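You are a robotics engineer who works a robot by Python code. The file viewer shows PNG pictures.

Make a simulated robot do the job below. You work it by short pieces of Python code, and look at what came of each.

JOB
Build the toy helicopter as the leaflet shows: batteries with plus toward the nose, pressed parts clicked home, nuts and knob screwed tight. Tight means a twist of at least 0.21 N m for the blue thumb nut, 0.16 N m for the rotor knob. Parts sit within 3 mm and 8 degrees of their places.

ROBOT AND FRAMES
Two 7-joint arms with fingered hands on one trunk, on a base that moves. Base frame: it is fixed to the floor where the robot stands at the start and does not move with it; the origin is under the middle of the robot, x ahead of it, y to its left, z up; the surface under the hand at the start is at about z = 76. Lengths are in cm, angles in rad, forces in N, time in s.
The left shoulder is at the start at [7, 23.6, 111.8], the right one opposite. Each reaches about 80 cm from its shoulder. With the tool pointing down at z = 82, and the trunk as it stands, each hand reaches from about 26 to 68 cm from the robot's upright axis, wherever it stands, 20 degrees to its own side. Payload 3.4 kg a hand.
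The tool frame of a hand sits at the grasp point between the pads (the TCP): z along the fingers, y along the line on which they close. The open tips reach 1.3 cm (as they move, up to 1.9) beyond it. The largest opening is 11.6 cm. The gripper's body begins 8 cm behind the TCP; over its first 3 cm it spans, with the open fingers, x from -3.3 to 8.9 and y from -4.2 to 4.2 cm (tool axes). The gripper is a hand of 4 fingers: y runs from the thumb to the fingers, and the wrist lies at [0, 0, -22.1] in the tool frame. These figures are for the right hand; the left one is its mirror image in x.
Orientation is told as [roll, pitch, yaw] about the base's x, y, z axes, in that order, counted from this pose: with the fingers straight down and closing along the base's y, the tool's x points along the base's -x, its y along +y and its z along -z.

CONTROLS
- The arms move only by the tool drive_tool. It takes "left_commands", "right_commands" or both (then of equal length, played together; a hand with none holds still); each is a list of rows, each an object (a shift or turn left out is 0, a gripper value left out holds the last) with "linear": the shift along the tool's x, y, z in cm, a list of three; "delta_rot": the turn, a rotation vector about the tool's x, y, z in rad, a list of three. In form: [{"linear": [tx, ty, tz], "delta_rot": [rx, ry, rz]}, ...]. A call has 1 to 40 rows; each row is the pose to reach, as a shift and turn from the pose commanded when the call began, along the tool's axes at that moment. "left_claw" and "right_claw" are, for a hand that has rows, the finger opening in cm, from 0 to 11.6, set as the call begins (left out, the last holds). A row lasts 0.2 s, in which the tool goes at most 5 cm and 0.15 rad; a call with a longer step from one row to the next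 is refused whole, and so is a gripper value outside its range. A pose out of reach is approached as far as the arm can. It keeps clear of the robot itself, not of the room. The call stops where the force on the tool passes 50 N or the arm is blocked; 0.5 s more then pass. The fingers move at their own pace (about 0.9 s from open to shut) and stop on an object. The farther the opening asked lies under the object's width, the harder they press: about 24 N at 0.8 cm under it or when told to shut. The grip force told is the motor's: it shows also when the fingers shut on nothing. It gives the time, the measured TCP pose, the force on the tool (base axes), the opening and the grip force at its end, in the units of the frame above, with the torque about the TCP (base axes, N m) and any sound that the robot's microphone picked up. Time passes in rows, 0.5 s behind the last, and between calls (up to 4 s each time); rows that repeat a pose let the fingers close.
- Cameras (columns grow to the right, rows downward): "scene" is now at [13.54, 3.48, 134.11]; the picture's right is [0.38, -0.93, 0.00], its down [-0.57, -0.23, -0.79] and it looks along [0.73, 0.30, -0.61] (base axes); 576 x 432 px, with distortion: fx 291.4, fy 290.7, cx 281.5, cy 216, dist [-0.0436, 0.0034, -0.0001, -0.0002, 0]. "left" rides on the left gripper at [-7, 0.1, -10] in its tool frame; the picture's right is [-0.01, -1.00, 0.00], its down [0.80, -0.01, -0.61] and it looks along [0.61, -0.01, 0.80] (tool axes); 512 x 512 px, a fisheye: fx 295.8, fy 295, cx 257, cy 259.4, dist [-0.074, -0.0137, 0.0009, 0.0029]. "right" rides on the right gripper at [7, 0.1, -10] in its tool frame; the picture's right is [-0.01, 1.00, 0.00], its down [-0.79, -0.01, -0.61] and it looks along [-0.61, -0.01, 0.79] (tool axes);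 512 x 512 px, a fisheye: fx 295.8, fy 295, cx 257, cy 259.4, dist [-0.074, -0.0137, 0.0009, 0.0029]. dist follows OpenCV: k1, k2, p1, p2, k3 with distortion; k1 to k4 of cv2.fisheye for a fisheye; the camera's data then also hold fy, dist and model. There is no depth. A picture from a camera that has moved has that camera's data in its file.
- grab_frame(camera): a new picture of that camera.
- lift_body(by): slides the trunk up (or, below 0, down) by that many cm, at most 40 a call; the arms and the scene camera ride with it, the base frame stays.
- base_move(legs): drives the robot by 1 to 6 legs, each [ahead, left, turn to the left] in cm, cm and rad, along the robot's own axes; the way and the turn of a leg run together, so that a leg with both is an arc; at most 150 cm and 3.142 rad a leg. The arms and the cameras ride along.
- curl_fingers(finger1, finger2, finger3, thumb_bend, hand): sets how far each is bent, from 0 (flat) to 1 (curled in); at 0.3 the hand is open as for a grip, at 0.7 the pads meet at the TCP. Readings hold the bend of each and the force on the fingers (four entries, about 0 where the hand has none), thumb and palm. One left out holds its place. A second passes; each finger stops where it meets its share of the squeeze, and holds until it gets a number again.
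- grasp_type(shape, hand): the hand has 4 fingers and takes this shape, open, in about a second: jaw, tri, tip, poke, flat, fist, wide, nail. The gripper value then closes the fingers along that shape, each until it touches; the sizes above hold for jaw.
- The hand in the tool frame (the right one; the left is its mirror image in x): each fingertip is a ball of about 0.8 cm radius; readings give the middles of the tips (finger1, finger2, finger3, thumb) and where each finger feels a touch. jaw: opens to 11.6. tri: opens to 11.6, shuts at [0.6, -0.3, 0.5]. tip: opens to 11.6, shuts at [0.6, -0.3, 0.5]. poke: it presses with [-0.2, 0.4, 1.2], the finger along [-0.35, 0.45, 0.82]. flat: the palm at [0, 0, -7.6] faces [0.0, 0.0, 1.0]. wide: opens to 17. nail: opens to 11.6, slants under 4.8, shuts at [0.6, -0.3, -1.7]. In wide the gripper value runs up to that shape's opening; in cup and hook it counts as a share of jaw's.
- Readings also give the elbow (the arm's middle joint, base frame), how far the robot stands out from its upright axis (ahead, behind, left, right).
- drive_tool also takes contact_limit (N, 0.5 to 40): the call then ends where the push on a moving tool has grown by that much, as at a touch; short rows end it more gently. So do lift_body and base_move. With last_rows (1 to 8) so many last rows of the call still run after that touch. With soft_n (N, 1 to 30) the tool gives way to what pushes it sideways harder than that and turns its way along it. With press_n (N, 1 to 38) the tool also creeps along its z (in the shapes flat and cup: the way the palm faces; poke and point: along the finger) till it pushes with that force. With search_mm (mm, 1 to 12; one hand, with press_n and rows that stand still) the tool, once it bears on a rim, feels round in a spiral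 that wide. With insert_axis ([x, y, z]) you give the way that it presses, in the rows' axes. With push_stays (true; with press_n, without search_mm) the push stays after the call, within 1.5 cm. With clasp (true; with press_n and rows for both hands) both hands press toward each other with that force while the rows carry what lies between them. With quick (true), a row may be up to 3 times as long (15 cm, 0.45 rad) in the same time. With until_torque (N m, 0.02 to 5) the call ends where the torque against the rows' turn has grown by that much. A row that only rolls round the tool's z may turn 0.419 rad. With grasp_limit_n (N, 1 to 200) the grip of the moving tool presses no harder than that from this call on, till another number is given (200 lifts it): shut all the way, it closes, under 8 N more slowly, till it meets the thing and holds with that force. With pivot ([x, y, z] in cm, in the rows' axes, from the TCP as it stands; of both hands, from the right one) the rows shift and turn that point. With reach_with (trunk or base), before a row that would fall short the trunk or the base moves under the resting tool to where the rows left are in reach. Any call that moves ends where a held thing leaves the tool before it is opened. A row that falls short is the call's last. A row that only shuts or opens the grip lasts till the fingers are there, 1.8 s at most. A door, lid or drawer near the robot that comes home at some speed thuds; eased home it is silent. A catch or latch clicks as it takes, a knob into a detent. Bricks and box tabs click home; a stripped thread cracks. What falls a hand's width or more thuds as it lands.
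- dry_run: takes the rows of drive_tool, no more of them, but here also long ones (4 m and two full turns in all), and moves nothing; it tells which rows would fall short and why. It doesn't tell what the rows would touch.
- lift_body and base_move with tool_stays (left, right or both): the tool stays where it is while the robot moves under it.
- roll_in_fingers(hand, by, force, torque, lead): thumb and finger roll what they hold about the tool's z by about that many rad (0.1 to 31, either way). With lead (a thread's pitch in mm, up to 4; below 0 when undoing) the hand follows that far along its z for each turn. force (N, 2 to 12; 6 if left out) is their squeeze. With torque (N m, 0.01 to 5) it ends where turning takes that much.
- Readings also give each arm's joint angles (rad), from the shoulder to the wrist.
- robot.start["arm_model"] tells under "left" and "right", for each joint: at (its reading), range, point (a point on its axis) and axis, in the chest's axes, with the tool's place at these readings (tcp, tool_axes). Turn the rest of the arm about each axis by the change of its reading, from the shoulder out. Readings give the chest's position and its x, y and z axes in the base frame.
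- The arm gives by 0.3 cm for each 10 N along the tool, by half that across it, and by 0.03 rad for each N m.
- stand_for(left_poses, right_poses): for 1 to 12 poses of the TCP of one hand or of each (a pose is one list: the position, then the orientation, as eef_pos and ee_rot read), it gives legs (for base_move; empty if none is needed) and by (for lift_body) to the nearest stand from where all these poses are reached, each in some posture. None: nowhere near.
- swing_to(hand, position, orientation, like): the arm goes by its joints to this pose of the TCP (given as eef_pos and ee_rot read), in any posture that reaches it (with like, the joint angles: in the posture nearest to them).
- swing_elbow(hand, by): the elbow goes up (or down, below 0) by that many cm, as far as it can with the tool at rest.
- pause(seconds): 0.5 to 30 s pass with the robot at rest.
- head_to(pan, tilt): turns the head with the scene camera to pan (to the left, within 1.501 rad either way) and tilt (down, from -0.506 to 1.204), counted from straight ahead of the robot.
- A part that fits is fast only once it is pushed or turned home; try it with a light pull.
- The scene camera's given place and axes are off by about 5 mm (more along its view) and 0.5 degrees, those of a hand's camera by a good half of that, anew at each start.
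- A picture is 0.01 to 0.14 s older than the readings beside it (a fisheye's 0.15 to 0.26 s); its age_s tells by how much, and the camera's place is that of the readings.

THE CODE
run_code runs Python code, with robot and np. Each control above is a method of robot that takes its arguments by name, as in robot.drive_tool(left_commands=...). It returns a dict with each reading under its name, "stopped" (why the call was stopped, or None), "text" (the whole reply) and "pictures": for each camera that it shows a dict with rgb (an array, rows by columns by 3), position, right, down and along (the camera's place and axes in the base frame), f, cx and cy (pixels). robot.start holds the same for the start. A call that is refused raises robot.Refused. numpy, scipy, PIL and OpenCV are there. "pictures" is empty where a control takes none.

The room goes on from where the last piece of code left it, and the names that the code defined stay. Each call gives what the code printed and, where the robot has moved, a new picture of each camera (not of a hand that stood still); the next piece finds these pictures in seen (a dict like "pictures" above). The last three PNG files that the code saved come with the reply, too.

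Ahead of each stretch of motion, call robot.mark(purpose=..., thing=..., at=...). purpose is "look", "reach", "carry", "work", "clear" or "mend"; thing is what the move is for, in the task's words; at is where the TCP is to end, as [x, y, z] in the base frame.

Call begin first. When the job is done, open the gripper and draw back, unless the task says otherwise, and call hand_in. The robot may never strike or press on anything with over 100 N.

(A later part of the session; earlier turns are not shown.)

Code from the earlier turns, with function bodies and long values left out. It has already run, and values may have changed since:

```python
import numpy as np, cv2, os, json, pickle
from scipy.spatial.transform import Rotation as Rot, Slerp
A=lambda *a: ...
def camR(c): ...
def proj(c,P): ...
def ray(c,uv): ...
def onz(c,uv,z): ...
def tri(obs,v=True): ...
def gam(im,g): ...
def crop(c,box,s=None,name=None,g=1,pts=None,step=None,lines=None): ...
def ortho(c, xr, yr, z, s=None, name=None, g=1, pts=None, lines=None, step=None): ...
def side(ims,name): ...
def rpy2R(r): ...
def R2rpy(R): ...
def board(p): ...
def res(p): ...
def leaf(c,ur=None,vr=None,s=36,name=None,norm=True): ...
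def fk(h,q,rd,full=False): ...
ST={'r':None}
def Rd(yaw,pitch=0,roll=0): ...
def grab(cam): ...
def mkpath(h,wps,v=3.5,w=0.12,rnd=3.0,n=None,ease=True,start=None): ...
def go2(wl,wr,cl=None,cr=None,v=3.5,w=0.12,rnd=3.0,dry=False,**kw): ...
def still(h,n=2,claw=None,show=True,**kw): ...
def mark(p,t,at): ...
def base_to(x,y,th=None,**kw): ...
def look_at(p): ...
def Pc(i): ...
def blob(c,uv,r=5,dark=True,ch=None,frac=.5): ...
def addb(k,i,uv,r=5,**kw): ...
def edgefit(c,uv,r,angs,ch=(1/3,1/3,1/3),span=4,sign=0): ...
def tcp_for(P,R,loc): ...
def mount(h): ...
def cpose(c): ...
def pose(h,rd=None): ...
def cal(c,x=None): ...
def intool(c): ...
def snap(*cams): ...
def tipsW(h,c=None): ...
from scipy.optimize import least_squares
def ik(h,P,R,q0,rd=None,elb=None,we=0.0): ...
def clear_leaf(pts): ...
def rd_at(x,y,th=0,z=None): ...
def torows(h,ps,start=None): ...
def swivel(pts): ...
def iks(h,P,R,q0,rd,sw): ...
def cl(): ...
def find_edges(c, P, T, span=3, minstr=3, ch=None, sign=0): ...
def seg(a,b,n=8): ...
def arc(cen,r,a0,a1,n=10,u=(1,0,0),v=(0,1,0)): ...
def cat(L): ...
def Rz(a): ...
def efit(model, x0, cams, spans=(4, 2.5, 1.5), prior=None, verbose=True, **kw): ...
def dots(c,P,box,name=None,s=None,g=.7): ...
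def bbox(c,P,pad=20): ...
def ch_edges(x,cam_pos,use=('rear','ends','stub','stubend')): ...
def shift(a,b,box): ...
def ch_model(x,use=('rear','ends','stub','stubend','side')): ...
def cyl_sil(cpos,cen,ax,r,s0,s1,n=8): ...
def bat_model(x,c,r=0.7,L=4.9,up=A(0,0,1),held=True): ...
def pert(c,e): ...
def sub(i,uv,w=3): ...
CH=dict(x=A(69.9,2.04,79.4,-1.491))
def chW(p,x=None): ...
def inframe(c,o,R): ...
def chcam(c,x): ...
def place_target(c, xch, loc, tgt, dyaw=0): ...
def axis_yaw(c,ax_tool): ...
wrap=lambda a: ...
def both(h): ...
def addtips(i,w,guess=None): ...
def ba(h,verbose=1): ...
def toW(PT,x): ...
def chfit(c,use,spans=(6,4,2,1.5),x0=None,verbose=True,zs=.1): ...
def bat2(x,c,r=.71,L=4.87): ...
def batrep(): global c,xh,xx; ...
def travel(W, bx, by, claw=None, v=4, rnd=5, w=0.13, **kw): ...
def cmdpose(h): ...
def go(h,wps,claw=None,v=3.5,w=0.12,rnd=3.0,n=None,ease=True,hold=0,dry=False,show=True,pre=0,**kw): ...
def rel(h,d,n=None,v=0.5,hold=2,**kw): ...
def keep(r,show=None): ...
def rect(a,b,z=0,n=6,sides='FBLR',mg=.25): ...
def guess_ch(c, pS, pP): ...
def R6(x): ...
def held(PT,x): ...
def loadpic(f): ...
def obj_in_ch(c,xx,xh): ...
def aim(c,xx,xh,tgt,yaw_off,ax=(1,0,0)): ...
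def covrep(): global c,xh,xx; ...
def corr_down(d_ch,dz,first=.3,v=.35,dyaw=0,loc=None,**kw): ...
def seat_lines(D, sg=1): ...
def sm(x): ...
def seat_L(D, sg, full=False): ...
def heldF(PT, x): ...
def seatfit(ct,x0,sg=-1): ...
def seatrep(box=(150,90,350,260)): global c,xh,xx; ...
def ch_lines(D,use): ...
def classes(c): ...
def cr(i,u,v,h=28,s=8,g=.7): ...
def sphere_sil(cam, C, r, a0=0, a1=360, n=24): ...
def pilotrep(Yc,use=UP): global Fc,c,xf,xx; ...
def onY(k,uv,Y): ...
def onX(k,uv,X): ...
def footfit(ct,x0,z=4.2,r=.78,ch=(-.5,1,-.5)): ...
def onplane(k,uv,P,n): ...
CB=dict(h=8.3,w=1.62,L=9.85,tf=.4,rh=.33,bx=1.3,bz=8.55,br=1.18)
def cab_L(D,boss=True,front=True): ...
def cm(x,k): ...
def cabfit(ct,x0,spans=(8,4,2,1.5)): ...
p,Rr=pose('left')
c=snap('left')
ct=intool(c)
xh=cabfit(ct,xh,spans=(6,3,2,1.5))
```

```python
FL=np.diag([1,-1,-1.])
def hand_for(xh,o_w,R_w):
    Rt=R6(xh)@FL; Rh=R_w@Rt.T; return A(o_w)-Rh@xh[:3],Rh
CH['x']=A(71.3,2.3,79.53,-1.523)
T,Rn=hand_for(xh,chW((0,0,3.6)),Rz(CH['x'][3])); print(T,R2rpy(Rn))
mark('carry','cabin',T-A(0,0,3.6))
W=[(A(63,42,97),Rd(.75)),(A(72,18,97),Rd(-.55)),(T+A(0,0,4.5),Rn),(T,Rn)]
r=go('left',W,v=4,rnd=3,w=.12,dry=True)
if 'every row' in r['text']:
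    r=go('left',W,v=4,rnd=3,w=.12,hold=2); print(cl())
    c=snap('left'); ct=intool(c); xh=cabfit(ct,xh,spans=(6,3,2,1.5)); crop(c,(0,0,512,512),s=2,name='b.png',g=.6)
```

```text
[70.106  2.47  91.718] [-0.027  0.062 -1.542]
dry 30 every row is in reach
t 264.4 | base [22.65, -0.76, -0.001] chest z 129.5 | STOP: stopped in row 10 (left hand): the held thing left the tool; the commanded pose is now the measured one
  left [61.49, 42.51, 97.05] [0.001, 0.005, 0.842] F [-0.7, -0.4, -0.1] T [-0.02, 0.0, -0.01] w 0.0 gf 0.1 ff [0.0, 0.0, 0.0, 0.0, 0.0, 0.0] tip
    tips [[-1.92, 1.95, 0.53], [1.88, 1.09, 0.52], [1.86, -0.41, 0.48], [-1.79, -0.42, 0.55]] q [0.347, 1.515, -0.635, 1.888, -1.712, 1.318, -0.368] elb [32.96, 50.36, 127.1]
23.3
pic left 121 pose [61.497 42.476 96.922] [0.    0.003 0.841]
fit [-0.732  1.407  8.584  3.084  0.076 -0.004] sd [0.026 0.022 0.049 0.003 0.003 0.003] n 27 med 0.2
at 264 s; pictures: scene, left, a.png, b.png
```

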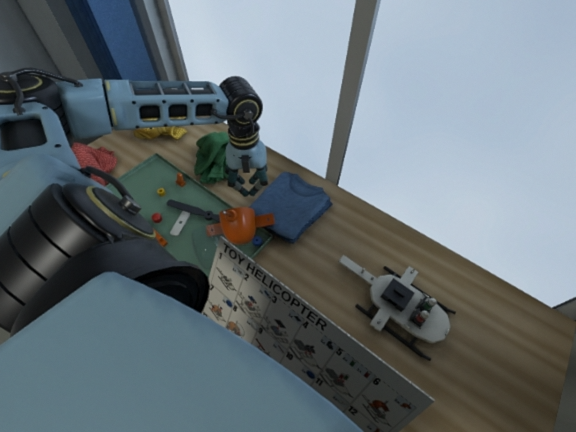

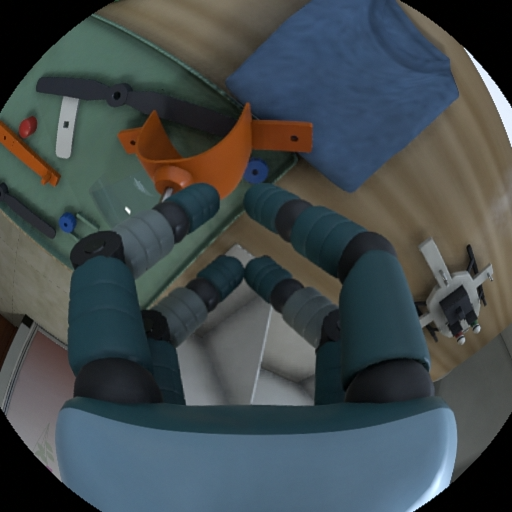

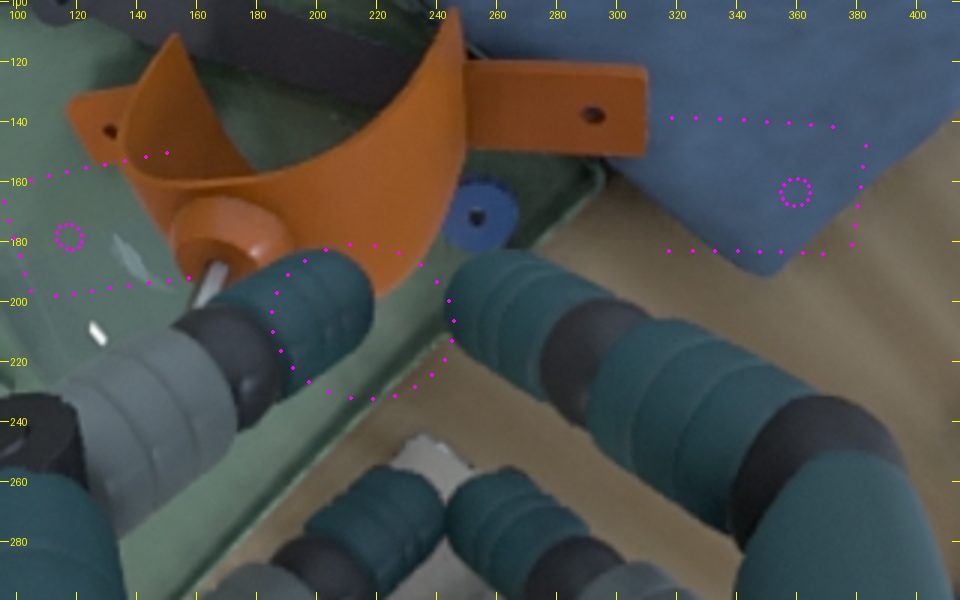

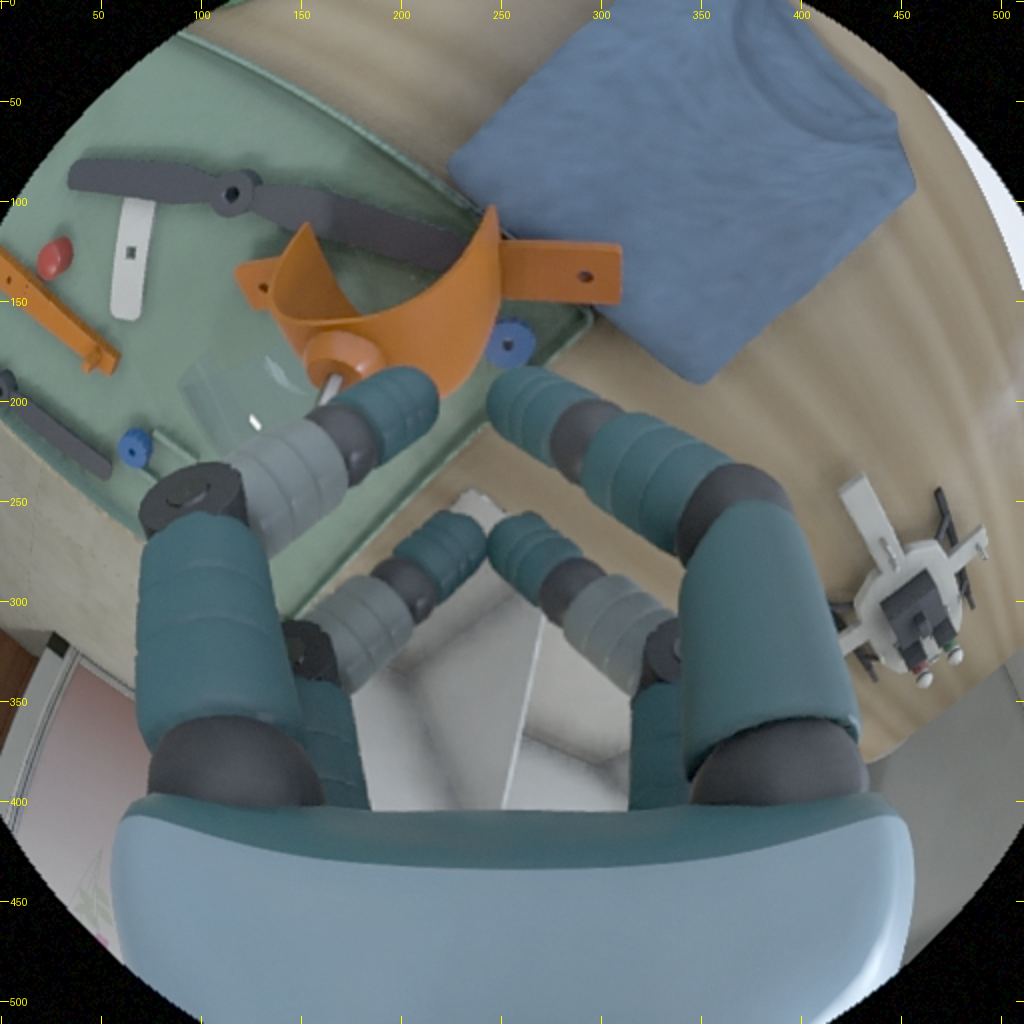

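```python
print(ST['r']['text'][:600])
c=cal(grab('left')); s=grab('scene'); print(c['id'],s['id'],ST['r']['time_s'],c.get('age_s'))
crop(c,(0,0,512,512),s=2,name='a.png',g=.7)
crop(s,(130,140,330,300),name='b.png',g=.7)
```

```text
time_s: 264.4
left_eef_pos: [61.49, 42.51, 97.05]
left_ee_rot: [0.001, 0.005, 0.842]
left_force: [-0.7, -0.4, -0.1]
left_wrist_torque: [-0.02, 0.0, -0.01]
left_gripper_width: 0.0
left_gripper_force: 0.1
left_shape: tip
left_bend: [0.62, 0.68, 0.72, 0.7]
left_finger forces: [0.0, 0.0, 0.0, 0.0, 0.0, 0.0]
left_fingertips: [[-1.92, 1.95, 0.53], [1.88, 1.09, 0.52], [1.86, -0.41, 0.48], [-1.79, -0.42, 0.55]]
left_joint angles: [0.347, 1.515, -0.635, 1.888, -1.712, 1.318, -0.368]
left_elbow: [32.96, 50.36, 127.1]
right_eef_pos: [73.62, -25.92, 113.99]
right_ee_rot: [-0.002, 0.002, 0.002]
right_force
122 123 264.4 0.238
at 266 s; pictures: a.png, b.png
```

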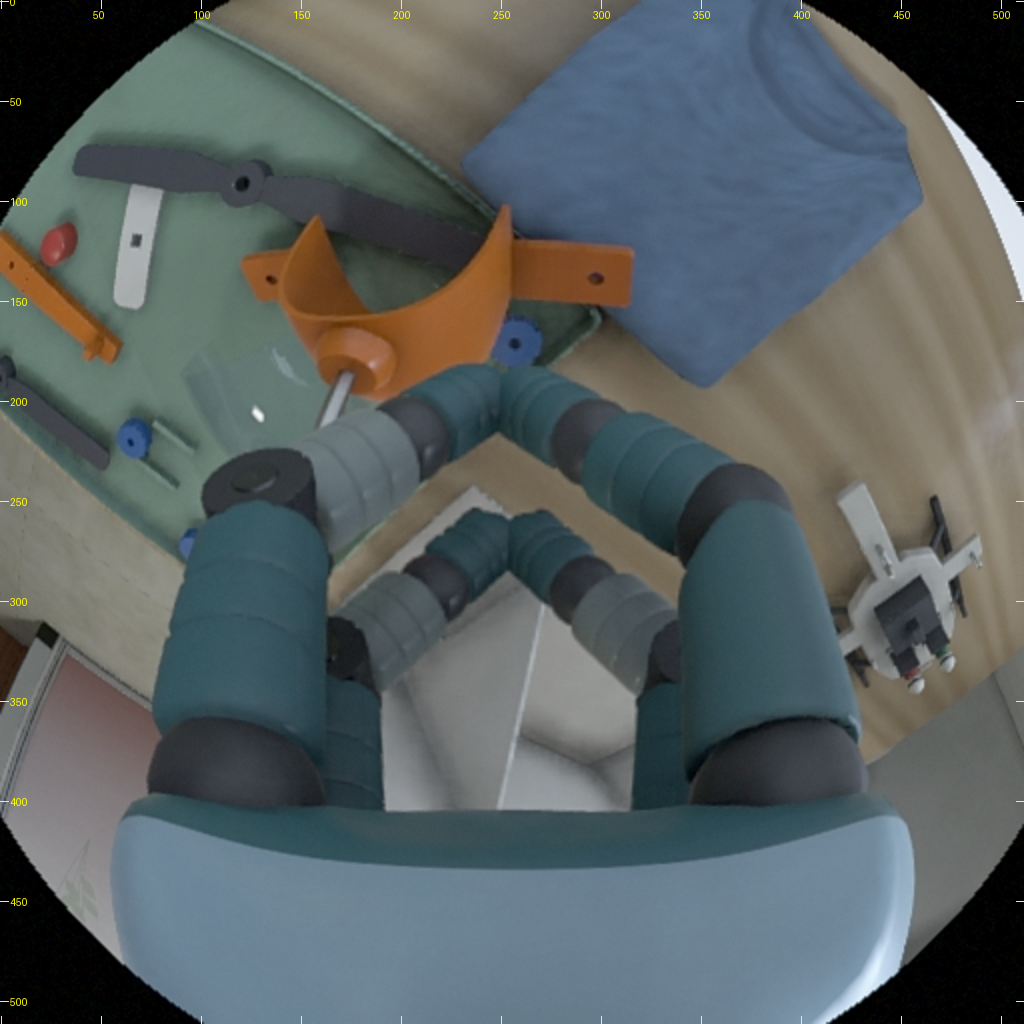

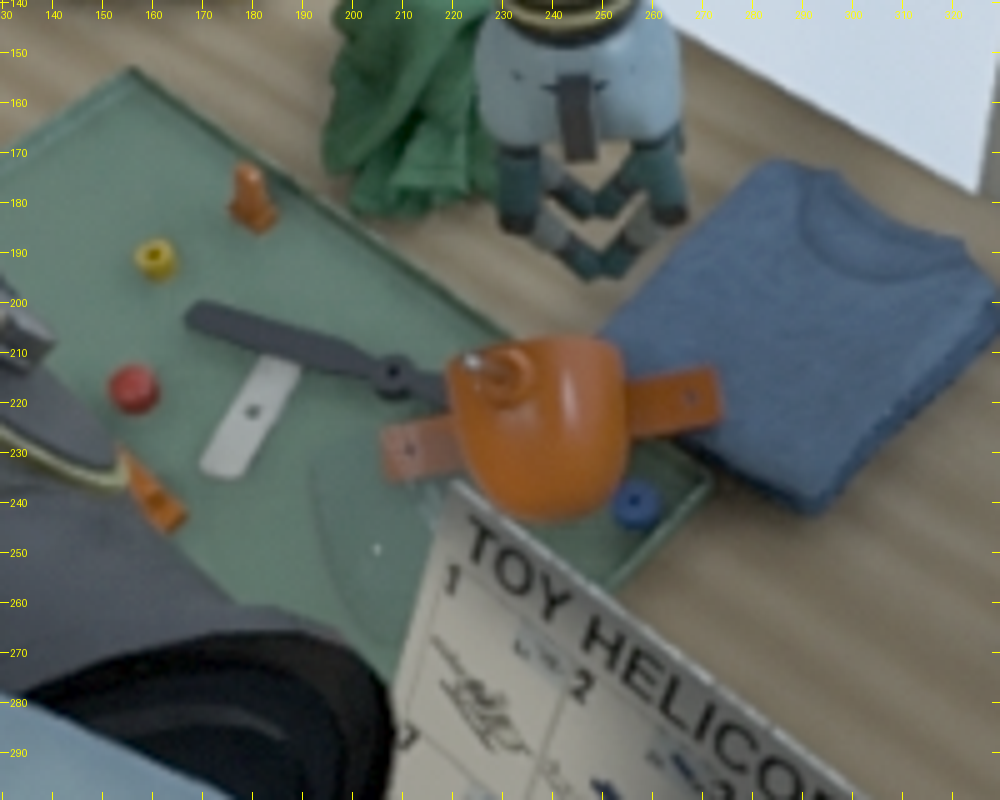

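```python
k122=c; s123=s
pm=A([(0,8.5,.4),(0,-8.5,.4),(1.75,0,8.55),(3.6,4.6,0),(3.6,-4.6,0),(-1.58,-10.12,.4),(1.58,-10.12,.4),(1.58,10.12,.4)])
uv=A([(135.7,139.3),(298.3,139),(172.3,187.5),(158,107.5),(252.5,101.5),(315.5,153),(316.5,126),(120.5,131)])
sm_=A([(0,8.5,.4),(0,-8.5,.4),(1.75,0,13.85)]); su=A([(211.3,229.5),(267.5,219),(223.7,212)])
def f(x):
    Rm=R6(x); return np.concatenate([(proj(c,x[:3]+pm@Rm.T)-uv).ravel(),.4*(proj(s,x[:3]+sm_@Rm.T)-su).ravel()])
sol=least_squares(f,[60,46,78,.9,0,-.2]); print(sol.x,np.round(sol.fun,1))
PT=cat([cab_L(CB),arc((1.75,0,8.55),1.18,0,345,24)])
XW=sol.x
Rm=R6(XW); print('axis',Rm[:,2],'holes',XW[:3]+pm[:2]@Rm.T,'corners',XW[:3]+pm[3:5]@Rm.T,'rear',XW[:3]+Rm@A(-6,0,0))
dots(c,np.vstack([held(PT,XW)[0],XW[:3]+A([(1.75,0,z) for z in np.arange(8.55,14,.5)])@Rm.T]),(100,80,340,240),'a.png',g=.7)
```

```text
[58.633 46.055 79.028  0.96  -0.437 -0.233] [ 0.5 -0.   0.2 -0.8  0.2 -0.6 -0.2  0.6 -0.2  0.9  0.2 -0.6  0.7  0.8 -0.8 -0.3 -1.2  0.7 -1.2  0.1 -2.   0.1]
axis [-0.426 -0.205  0.881] holes [[52.166 51.399 77.602]
 [64.759 40.547 81.16 ]] corners [[57.096 51.662 79.59 ]
 [63.911 45.79  81.516]] rear [55.515 41.603 76.486]
at 266 s; pictures: a.png
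```

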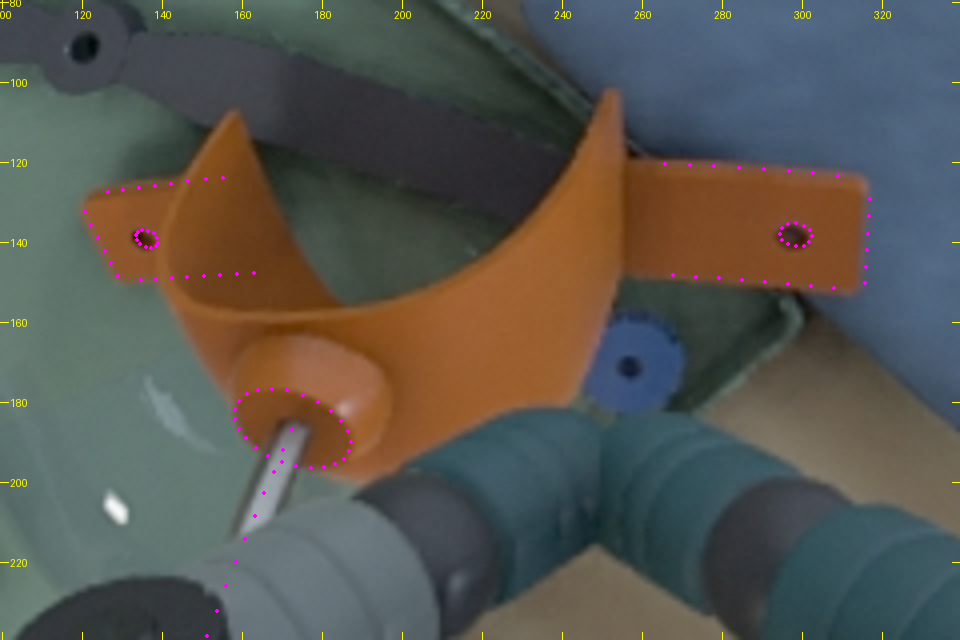

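```python
XW=efit(lambda x,k:held(cat([cab_L(CB,front=False),arc((1.75,0,8.55),1.18,200,400,12)]),x),XW,[c],spans=(2,1.5),prior=[.3,.3,.3,.03,.03,.03])
Rm=R6(XW); M=XW[:3]+Rm@A(1.75,0,10.6); print('pinch point',M)
# hand: tool z = -cabin z, tool x = -cabin Y (camera on the port side)
Rg=np.stack([-Rm[:,1],np.cross(-Rm[:,2],-Rm[:,1]),-Rm[:,2]],1); print(R2rpy(Rg),np.linalg.det(Rg))
T=tcp_for(M,Rg,(-1.88,0,.45)); print('T',T)
def handpts():
    P=[]
    for z in np.arange(-12,1.4,1.):
        w=np.interp(z,[-12,-8,-5,-2.5,1.3],[4.5,6,6.3,5,2.6])
        P+=[(x,y,z) for x in(-3.3,0,3.3) for y in(-w,w)]
    for z in np.arange(-27,-12,1.5): P+=[(4.6*np.cos(a),4.6*np.sin(a),z) for a in np.arange(0,6.28,.5)]
    P+=[(x,y,z) for x in(-9.5,-6) for y in(-2,2) for z in(-8,-13)]
    return A(P)
HP=handpts()
LF=np.vstack([np.linspace(a,b,40) for a,b in [((46.2,32.4,103),(49.2,-9.5,103)),((46.2,32.4,103),(32.5,31.4,76))]])
def hclear(p,R): return round(np.linalg.norm((p+HP@R.T)[:,None]-LF[None],axis=2).min(),1)
Tp=T-Rg[:,2]*5.2
ps=mkpath('left',[(A(59,45,98.5),Rd(1.7,0,0)),(Tp,Rg),(T,Rg)],v=3,rnd=2)
print([hclear(*q) for q in ps])
go('left',[(A(59,45,98.5),Rd(1.7,0,0)),(Tp,Rg),(T,Rg)],v=3,rnd=2,dry=True)
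q,e,pts=ik('left',T,Rg,ST['r']['left_joint angles']); print(q,e,clear_leaf(pts))
```

```text
fit [58.504 46.034 78.903  0.944 -0.435 -0.217] sd [0.017 0.016 0.039 0.003 0.003 0.002] n 64 med 0.16
pinch point [55.024 45.124 89.026]
[-0.444  0.197  2.422] 1.0000000000000007
T [56.223 43.816 89.792]
[np.float64(14.2), np.float64(13.6), np.float64(12.9), np.float64(12.4), np.float64(11.9), np.float64(11.5), np.float64(11.2), np.float64(10.6), np.float64(9.7), np.float64(8.7), np.float64(7.6), np.float64(6.7), np.float64(5.9), np.float64(5.0), np.float64(4.3), np.float64(4.2), np.float64(4.3), np.float64(4.2)]
dry 18 every row is in reach
[ 0.441  1.749 -1.326  2.213 -2.759  0.709  2.114] 0.0001984988922463304 9.403119711442072
at 266 s; pictures: scene
```

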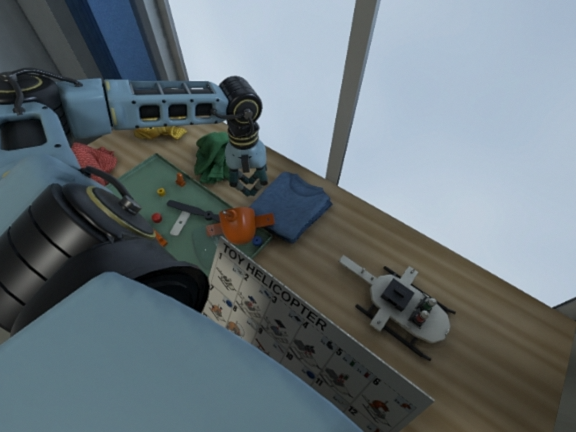

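```python
mark('mend','cabin',T)
r=go('left',[(A(59,44.5,98),Rd(1.7,0.08,-0.15)),(Tp,Rg)],v=3,rnd=2,w=.12,claw=3.0,hold=2,grasp_limit_n=10); print(cl())
c=snap('left'); p,Rr=cpose(c)
XW2=efit(lambda x,k:held(cat([cab_L(CB,front=False),arc((1.75,0,8.55),1.18,0,345,16)]),x),XW,[c],spans=(8,4,2,1.5),prior=[.5,.5,.5,.05,.05,.05])
Rm=R6(XW2)
dots(c,np.vstack([held(PT,XW2)[0],XW2[:3]+A([(1.75,0,z) for z in np.arange(8.55,14,.5)])@Rm.T]),(150,0,380,300),'a.png',g=.7)
crop(c,(0,0,512,512),s=2,name='b.png',g=.7)
```

```text
t 270.3 | base [22.65, -0.76, -0.001] chest z 129.49 
  left [53.93, 42.89, 94.38] [-0.445, 0.199, 2.415] F [0.2, -0.2, 0.6] T [0.0, 0.04, -0.01] w 2.97 gf 0.1 ff [0.0, 0.0, 0.0, 0.0, 0.1, 0.1] tip
    tips [[-1.96, 2.24, 0.51], [1.91, 2.38, 0.48], [1.83, -2.34, 0.39], [-1.77, -2.3, 0.48]] q [0.506, 1.939, -1.353, 2.405, -2.716, 0.714, 2.105] elb [26.77, 49.57, 136.04]
  > left_mean force: [-0.06, -0.07, 0.2]
12.6
pic left 124 pose [53.939 42.793 94.457] [-0.448  0.198  2.417]
fit [58.703 46.155 79.073  0.95  -0.454 -0.224] sd [0.024 0.013 0.036 0.002 0.003 0.002] n 72 med 0.22
at 270 s; pictures: scene, left, a.png, b.png
```

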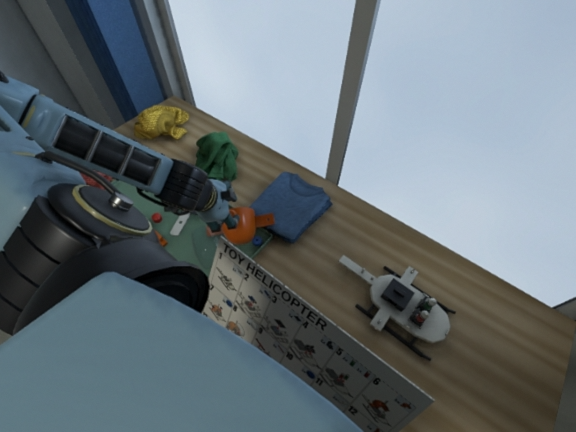

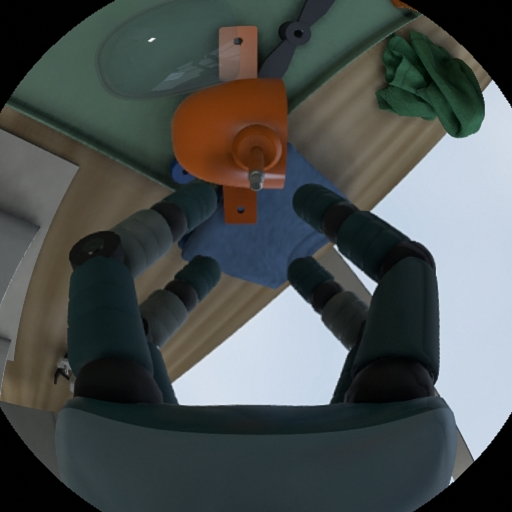

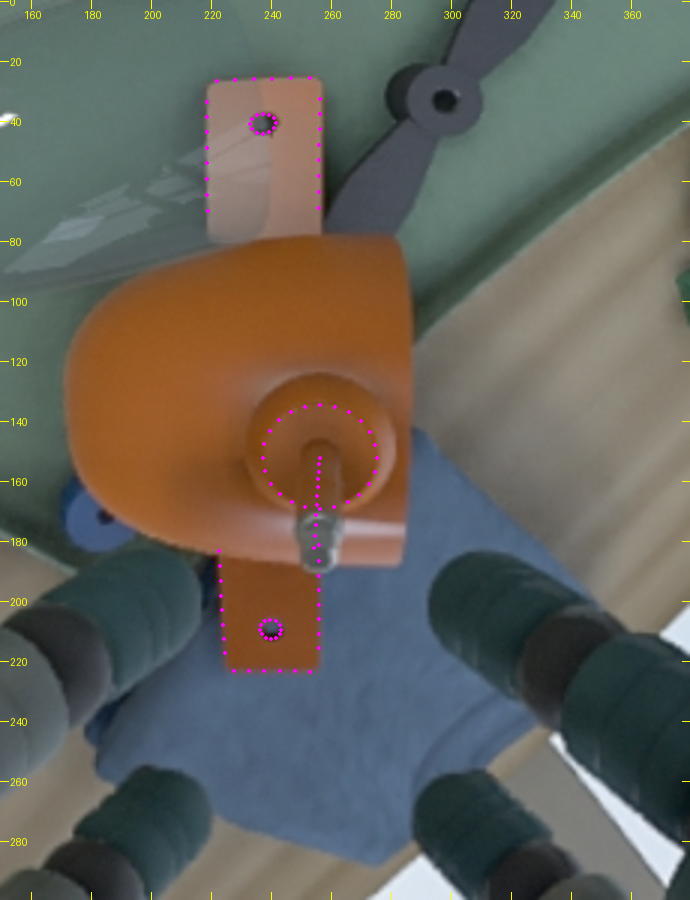

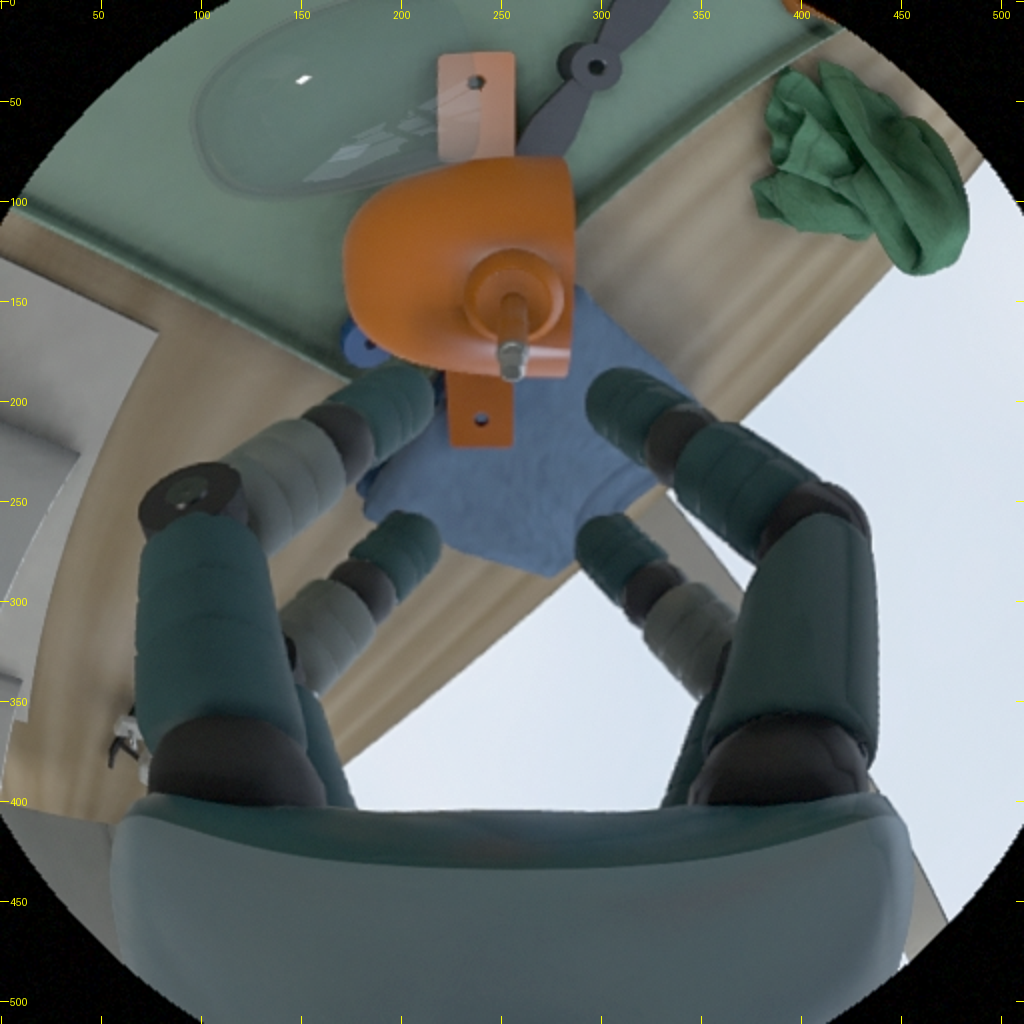

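```python
def mast_sil(cam,x,Rm,z0,z1,r,n=6):
    Ls=[]; a=x[:3]+Rm@A(1.75,0,z0); b=x[:3]+Rm@A(1.75,0,z1); ax=Rm[:,2]
    nrm=np.cross(ax,(a+b)/2-cam['position']); nrm/=np.linalg.norm(nrm)
    return cat([seg(a+s*r*nrm,b+s*r*nrm,n) for s in(1,-1)])
CABP=cat([cab_L(CB,front=False),seg((1.58,5.6,.4),(1.58,9.4,.4)),seg((1.58,-6.5,.4),(1.58,-9.4,.4)),arc((1.75,0,8.55),1.18,0,345,16)])
XW2=efit(lambda x,k:cat([held(CABP,x),mast_sil(c,x,R6(x),10.5,12.2,.4)]),XW2,[c],spans=(2,1.5),prior=[.5,.5,.5,.05,.05,.05])
Rm=R6(XW2); M=XW2[:3]+Rm@A(1.75,0,10.6); print('pinch in tool',Rr.T@(M-p))
Rg=np.stack([-Rm[:,1],np.cross(-Rm[:,2],-Rm[:,1]),-Rm[:,2]],1); T=tcp_for(M,Rg,(-1.88,0,.45)); print(T,R2rpy(Rg),hclear(T,Rg))
r=go('left',[(T-Rg[:,2]*4,Rg),(T,Rg)],v=1.5,rnd=.5,hold=2,contact_limit=4); print(cl())
c=snap('left'); p,Rr=cpose(c); ct=intool(c)
Rt=Rr.T@Rm@FL; xh=A(*(Rr.T@(XW2[:3]-p)),*Rot.from_matrix(Rt).as_euler('ZYX')); print(xh)
def cabfit2(ct,x0,spans=(5,3,2,1.5),mz=(11.6,12.3),box=(170,0,340,290)):
    def mdl(x,k): return cat([heldF(CABP,x),mast_sil(ct,x,R6(x)@FL,*mz,.4,4)])
    x=efit(mdl,x0,[ct],spans=spans,prior=[.5,.5,.5,.05,.05,.05])
    dots(ct,mdl(x,0)[0],box,'a.png',g=.7); print('pinch point in tool',x[:3]+R6(x)@FL@A(1.75,0,10.6)); return x
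xh=cabfit2(ct,xh,mz=(9.5,12.3))
```

```text
fit [58.704 46.179 79.113  0.949 -0.453 -0.223] sd [0.025 0.013 0.035 0.002 0.002 0.002] n 97 med 0.28
pinch in tool [-1.734 -0.084  5.633]
[56.268 43.832 89.942] [-0.463  0.2    2.421] 4.0
t 273.0 | base [22.65, -0.76, -0.001] chest z 129.49 
  left [56.42, 43.87, 89.78] [-0.46, 0.201, 2.421] F [-0.6, -0.3, -0.3] T [0.02, -0.01, 0.03] w 2.97 gf 0.1 ff [0.0, 0.0, 0.1, 0.0, 0.0, 0.0] tip
    tips [[-1.96, 2.24, 0.51], [1.91, 2.38, 0.48], [1.83, -2.34, 0.39], [-1.77, -2.3, 0.48]] q [0.494, 1.749, -1.382, 2.224, -2.794, 0.723, 2.135] elb [29.11, 50.6, 131.54]
  > left_mean force: [0.36, -0.2, -0.27]
9.2
pic left 125 pose [56.35  43.706 89.729] [-0.46   0.201  2.42 ]
[-1.993  1.573 10.858 -1.571  0.003  0.001]
fit [-1.742  1.738 11.015 -1.571  0.001 -0.005] sd [0.015 0.014 0.029 0.002 0.002 0.002] n 84 med 0.31
pinch point in tool [-1.797 -0.     0.413]
at 273 s; pictures: scene, left, a.png
```

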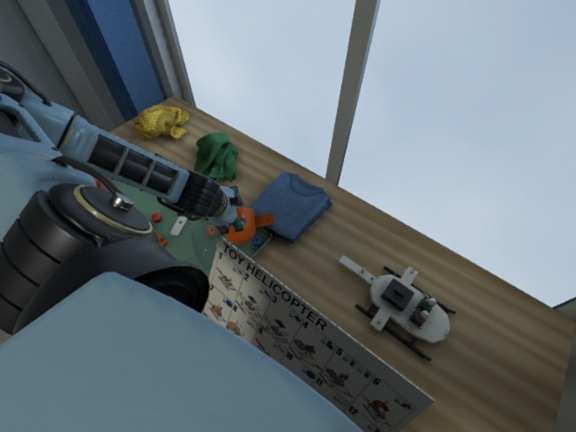

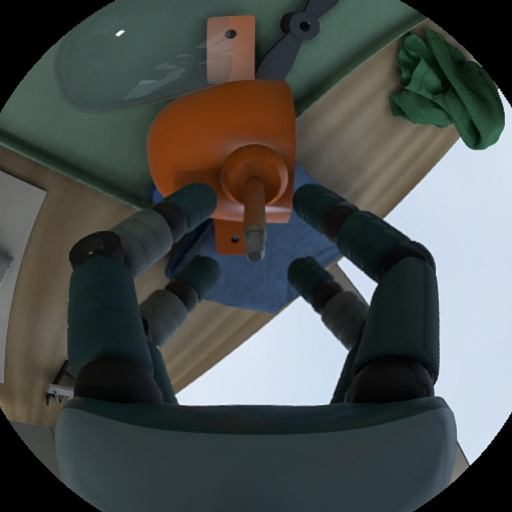

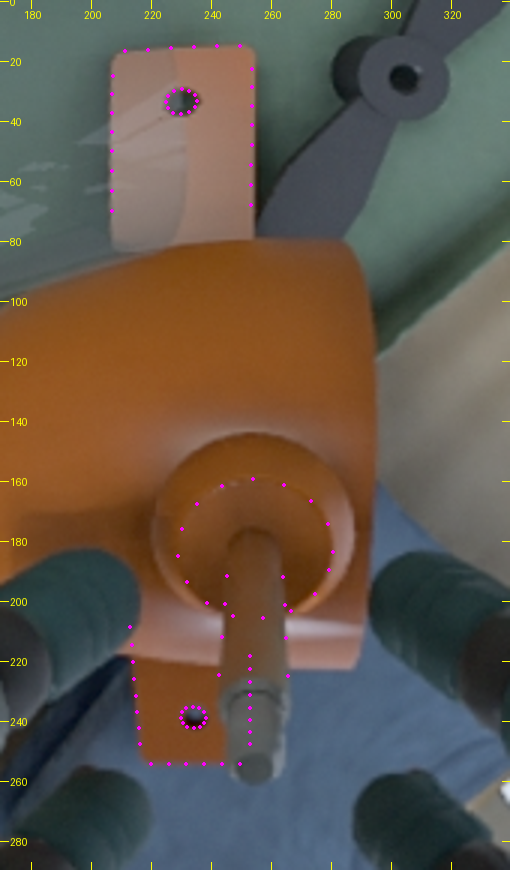

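```python
k125=c; k124=Pc(124); k81=Pc(81)
Rm=R6(XW2); fl=XW2[:3]+A([(-1.58,4.6,0),(-1.58,10.12,0),(1.58,10.12,0),(1.58,4.6,0)])@Rm.T; print(fl)
def enh(c_):
    d=dict(c_); g=c_['rgb'].astype(np.float32); b=cv2.GaussianBlur(g,(0,0),6); d['rgb']=np.clip(128+(cv2.GaussianBlur(g,(0,0),.7)-b)*6,0,255).astype(np.uint8); return d
ims=[ortho(enh(k_),(39,60),(35,57),76.3,s=31,lines=[fl],step=2) for k_ in (k81,k124)]
side(ims,'a.png')
ims=[ortho(enh(k_),(39,60),(35,57),76.3,s=31,lines=[fl],step=2) for k_ in (k122,Pc(120))]
side(ims,'b.png')
```

```text
[[54.489 47.998 77.506]
 [50.425 51.568 76.406]
 [52.079 53.878 77.79 ]
 [56.144 50.308 78.889]]
at 273 s; pictures: a.png, b.png
```

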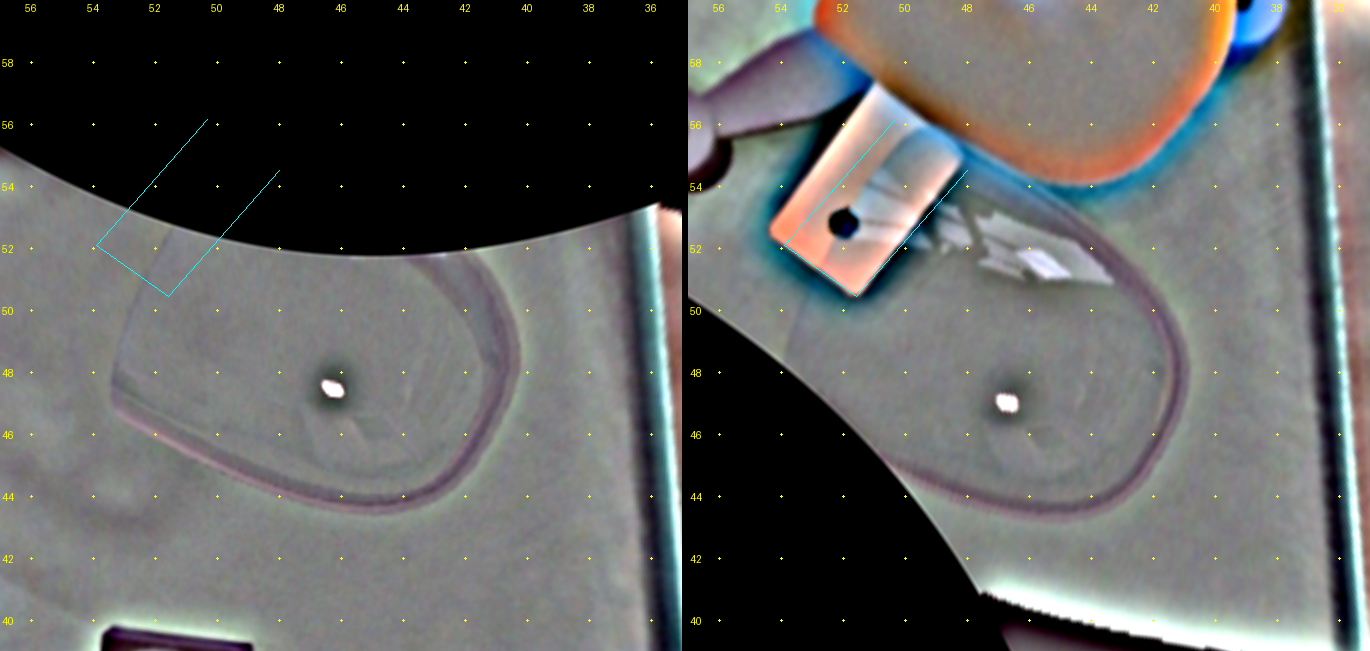

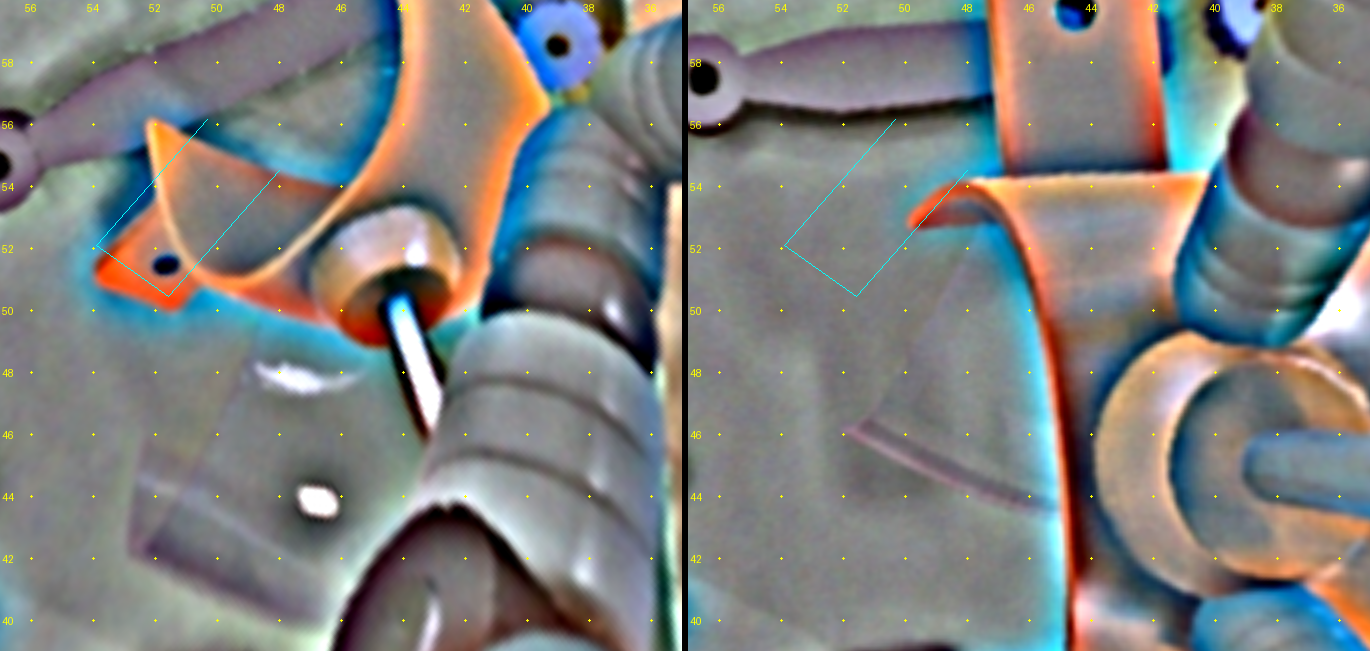

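```python
r=still('left',5,claw=0,grasp_limit_n=10)
c=snap('left'); ct=intool(c)
xh=cabfit2(ct,xh,mz=(11.9,12.3))
crop(c,(200,150,310,270),name='b.png',g=.7)
```

```text
t 275.5 | base [22.65, -0.76, -0.001] chest z 129.49 
  left [56.42, 43.89, 89.77] [-0.462, 0.201, 2.421] F [0.2, 0.2, 0.2] T [0.0, -0.02, 0.0] w 0.35 gf 5.9 ff [4.2, 0.0, 0.0, 0.1, 4.1, 0.0] tip
    tips [[-1.92, 0.99, 0.36], [1.96, 0.43, 0.42], [1.85, -0.85, 0.46], [-1.84, -0.97, 0.42]] q [0.494, 1.749, -1.382, 2.222, -2.796, 0.723, 2.136] elb [29.11, 50.6, 131.54]
  > left_mean force: [0.07, -0.07, 0.02]
  > left_touch: [[-1.71, 0.44, 0.42], -, -, [-1.73, -0.36, 0.36]]
pic left 126 pose [56.354 43.732 89.712] [-0.46   0.202  2.42 ]
fit [-1.732  1.795 10.9   -1.569 -0.002 -0.004] sd [0.014 0.014 0.033 0.002 0.001 0.002] n 80 med 0.35
pinch point in tool [-1.775  0.025  0.303]
at 276 s; pictures: scene, left, a.png, b.png
```

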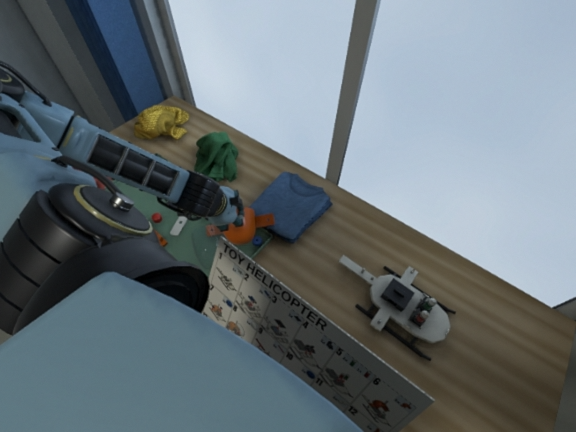

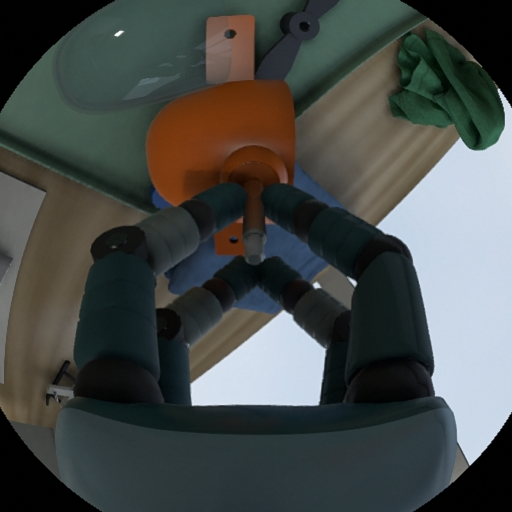

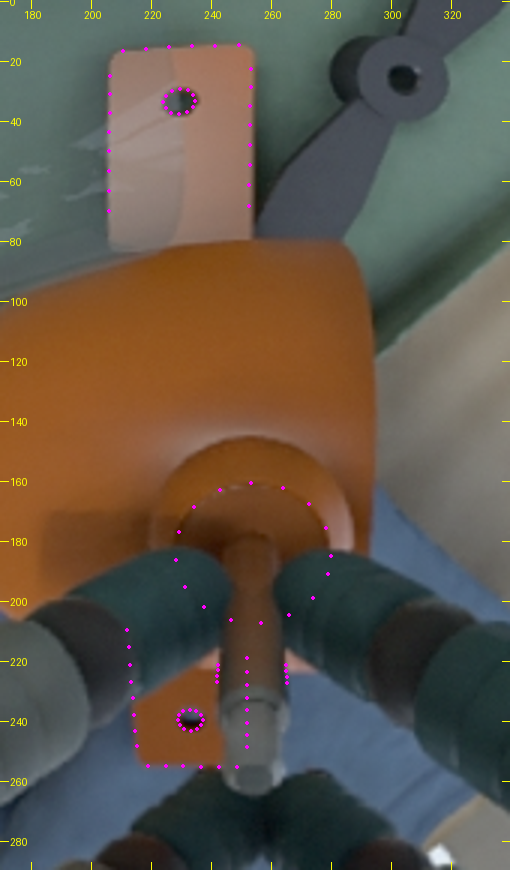

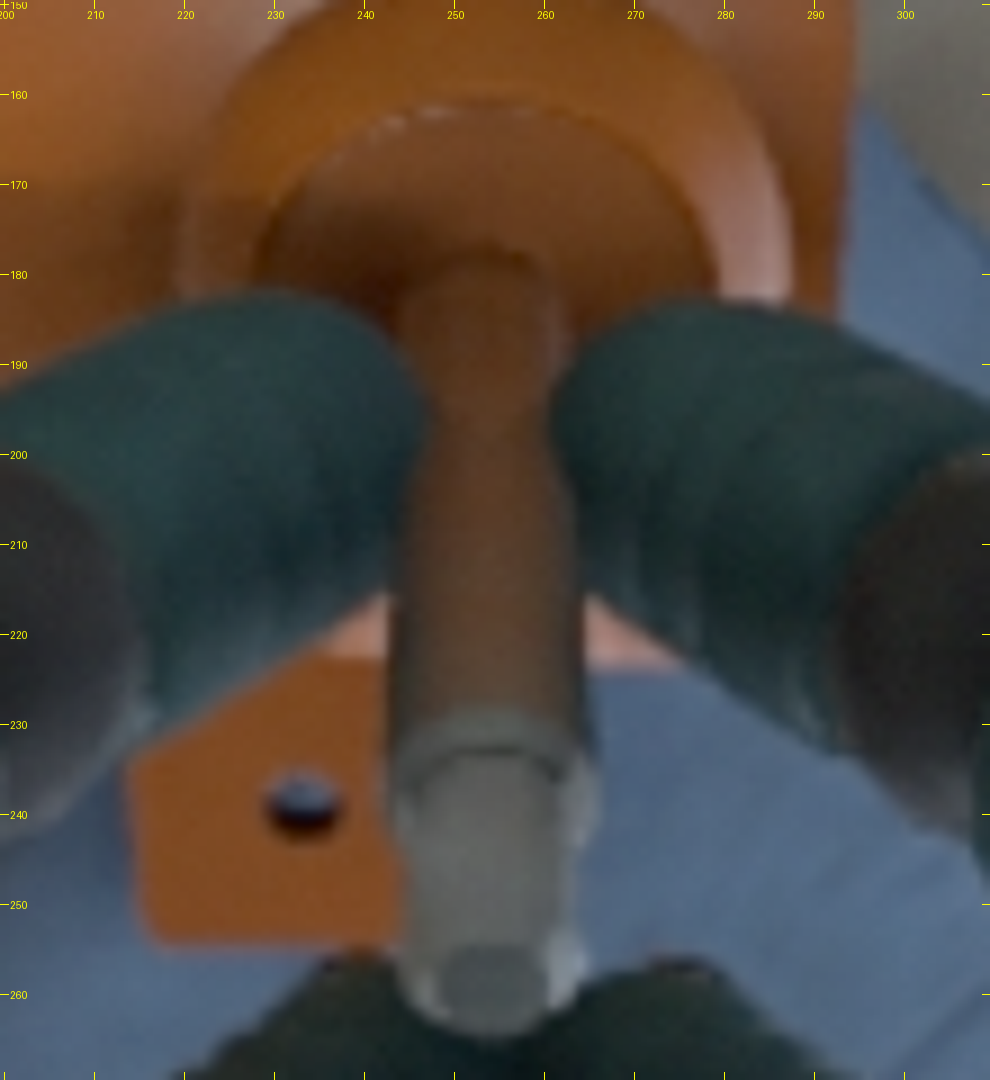

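```python
p,Rr=pose('left')
r=rel('left',Rr@A(.17,0,0),n=1,hold=1,claw=1.5)
r=still('left',5,claw=0,grasp_limit_n=9)
c=snap('left'); ct=intool(c)
xh=cabfit2(ct,xh,mz=(11.9,12.3))
```

```text
t 276.6 | base [22.65, -0.76, -0.001] chest z 129.49 
  left [56.54, 43.75, 89.84] [-0.462, 0.201, 2.421] F [-0.5, 0.3, -0.2] T [-0.01, 0.01, -0.01] w 1.56 gf 0.1 ff [0.0, 0.0, 0.0, 0.1, 0.1, 0.0] tip
    tips [[-1.93, 1.49, 0.43], [1.88, 1.46, 0.47], [1.96, -1.33, 0.46], [-1.8, -1.49, 0.39]] q [0.496, 1.744, -1.377, 2.224, -2.789, 0.73, 2.129] elb [29.32, 50.37, 131.31]
t 278.2 | base [22.65, -0.76, -0.001] chest z 129.49 
  left [56.54, 43.75, 89.83] [-0.462, 0.201, 2.421] F [-0.3, 0.4, 0.5] T [-0.01, -0.01, -0.02] w 0.02 gf 9.4 ff [9.4, 0.0, 0.0, 0.0, 9.4, 0.1] tip
    tips [[-1.87, 1.02, 0.46], [1.93, 0.5, 0.33], [1.95, -0.63, 0.36], [-1.82, -0.91, 0.5]] q [0.496, 1.744, -1.377, 2.222, -2.789, 0.73, 2.129] elb [29.32, 50.37, 131.31]
  > left_mean force: [0.11, -0.07, 0.19]
  > left_touch: [[-1.97, 0.42, 0.52], -, -, [-1.94, -0.45, 0.55]]
pic left 127 pose [56.443 43.647 89.834] [-0.458  0.199  2.422]
fit [-1.933  1.812 10.96  -1.567 -0.004 -0.008] sd [0.013 0.015 0.029 0.002 0.001 0.002] n 77 med 0.26
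pinch point in tool [-2.014  0.023  0.367]
at 278 s; pictures: scene, left, a.png
```

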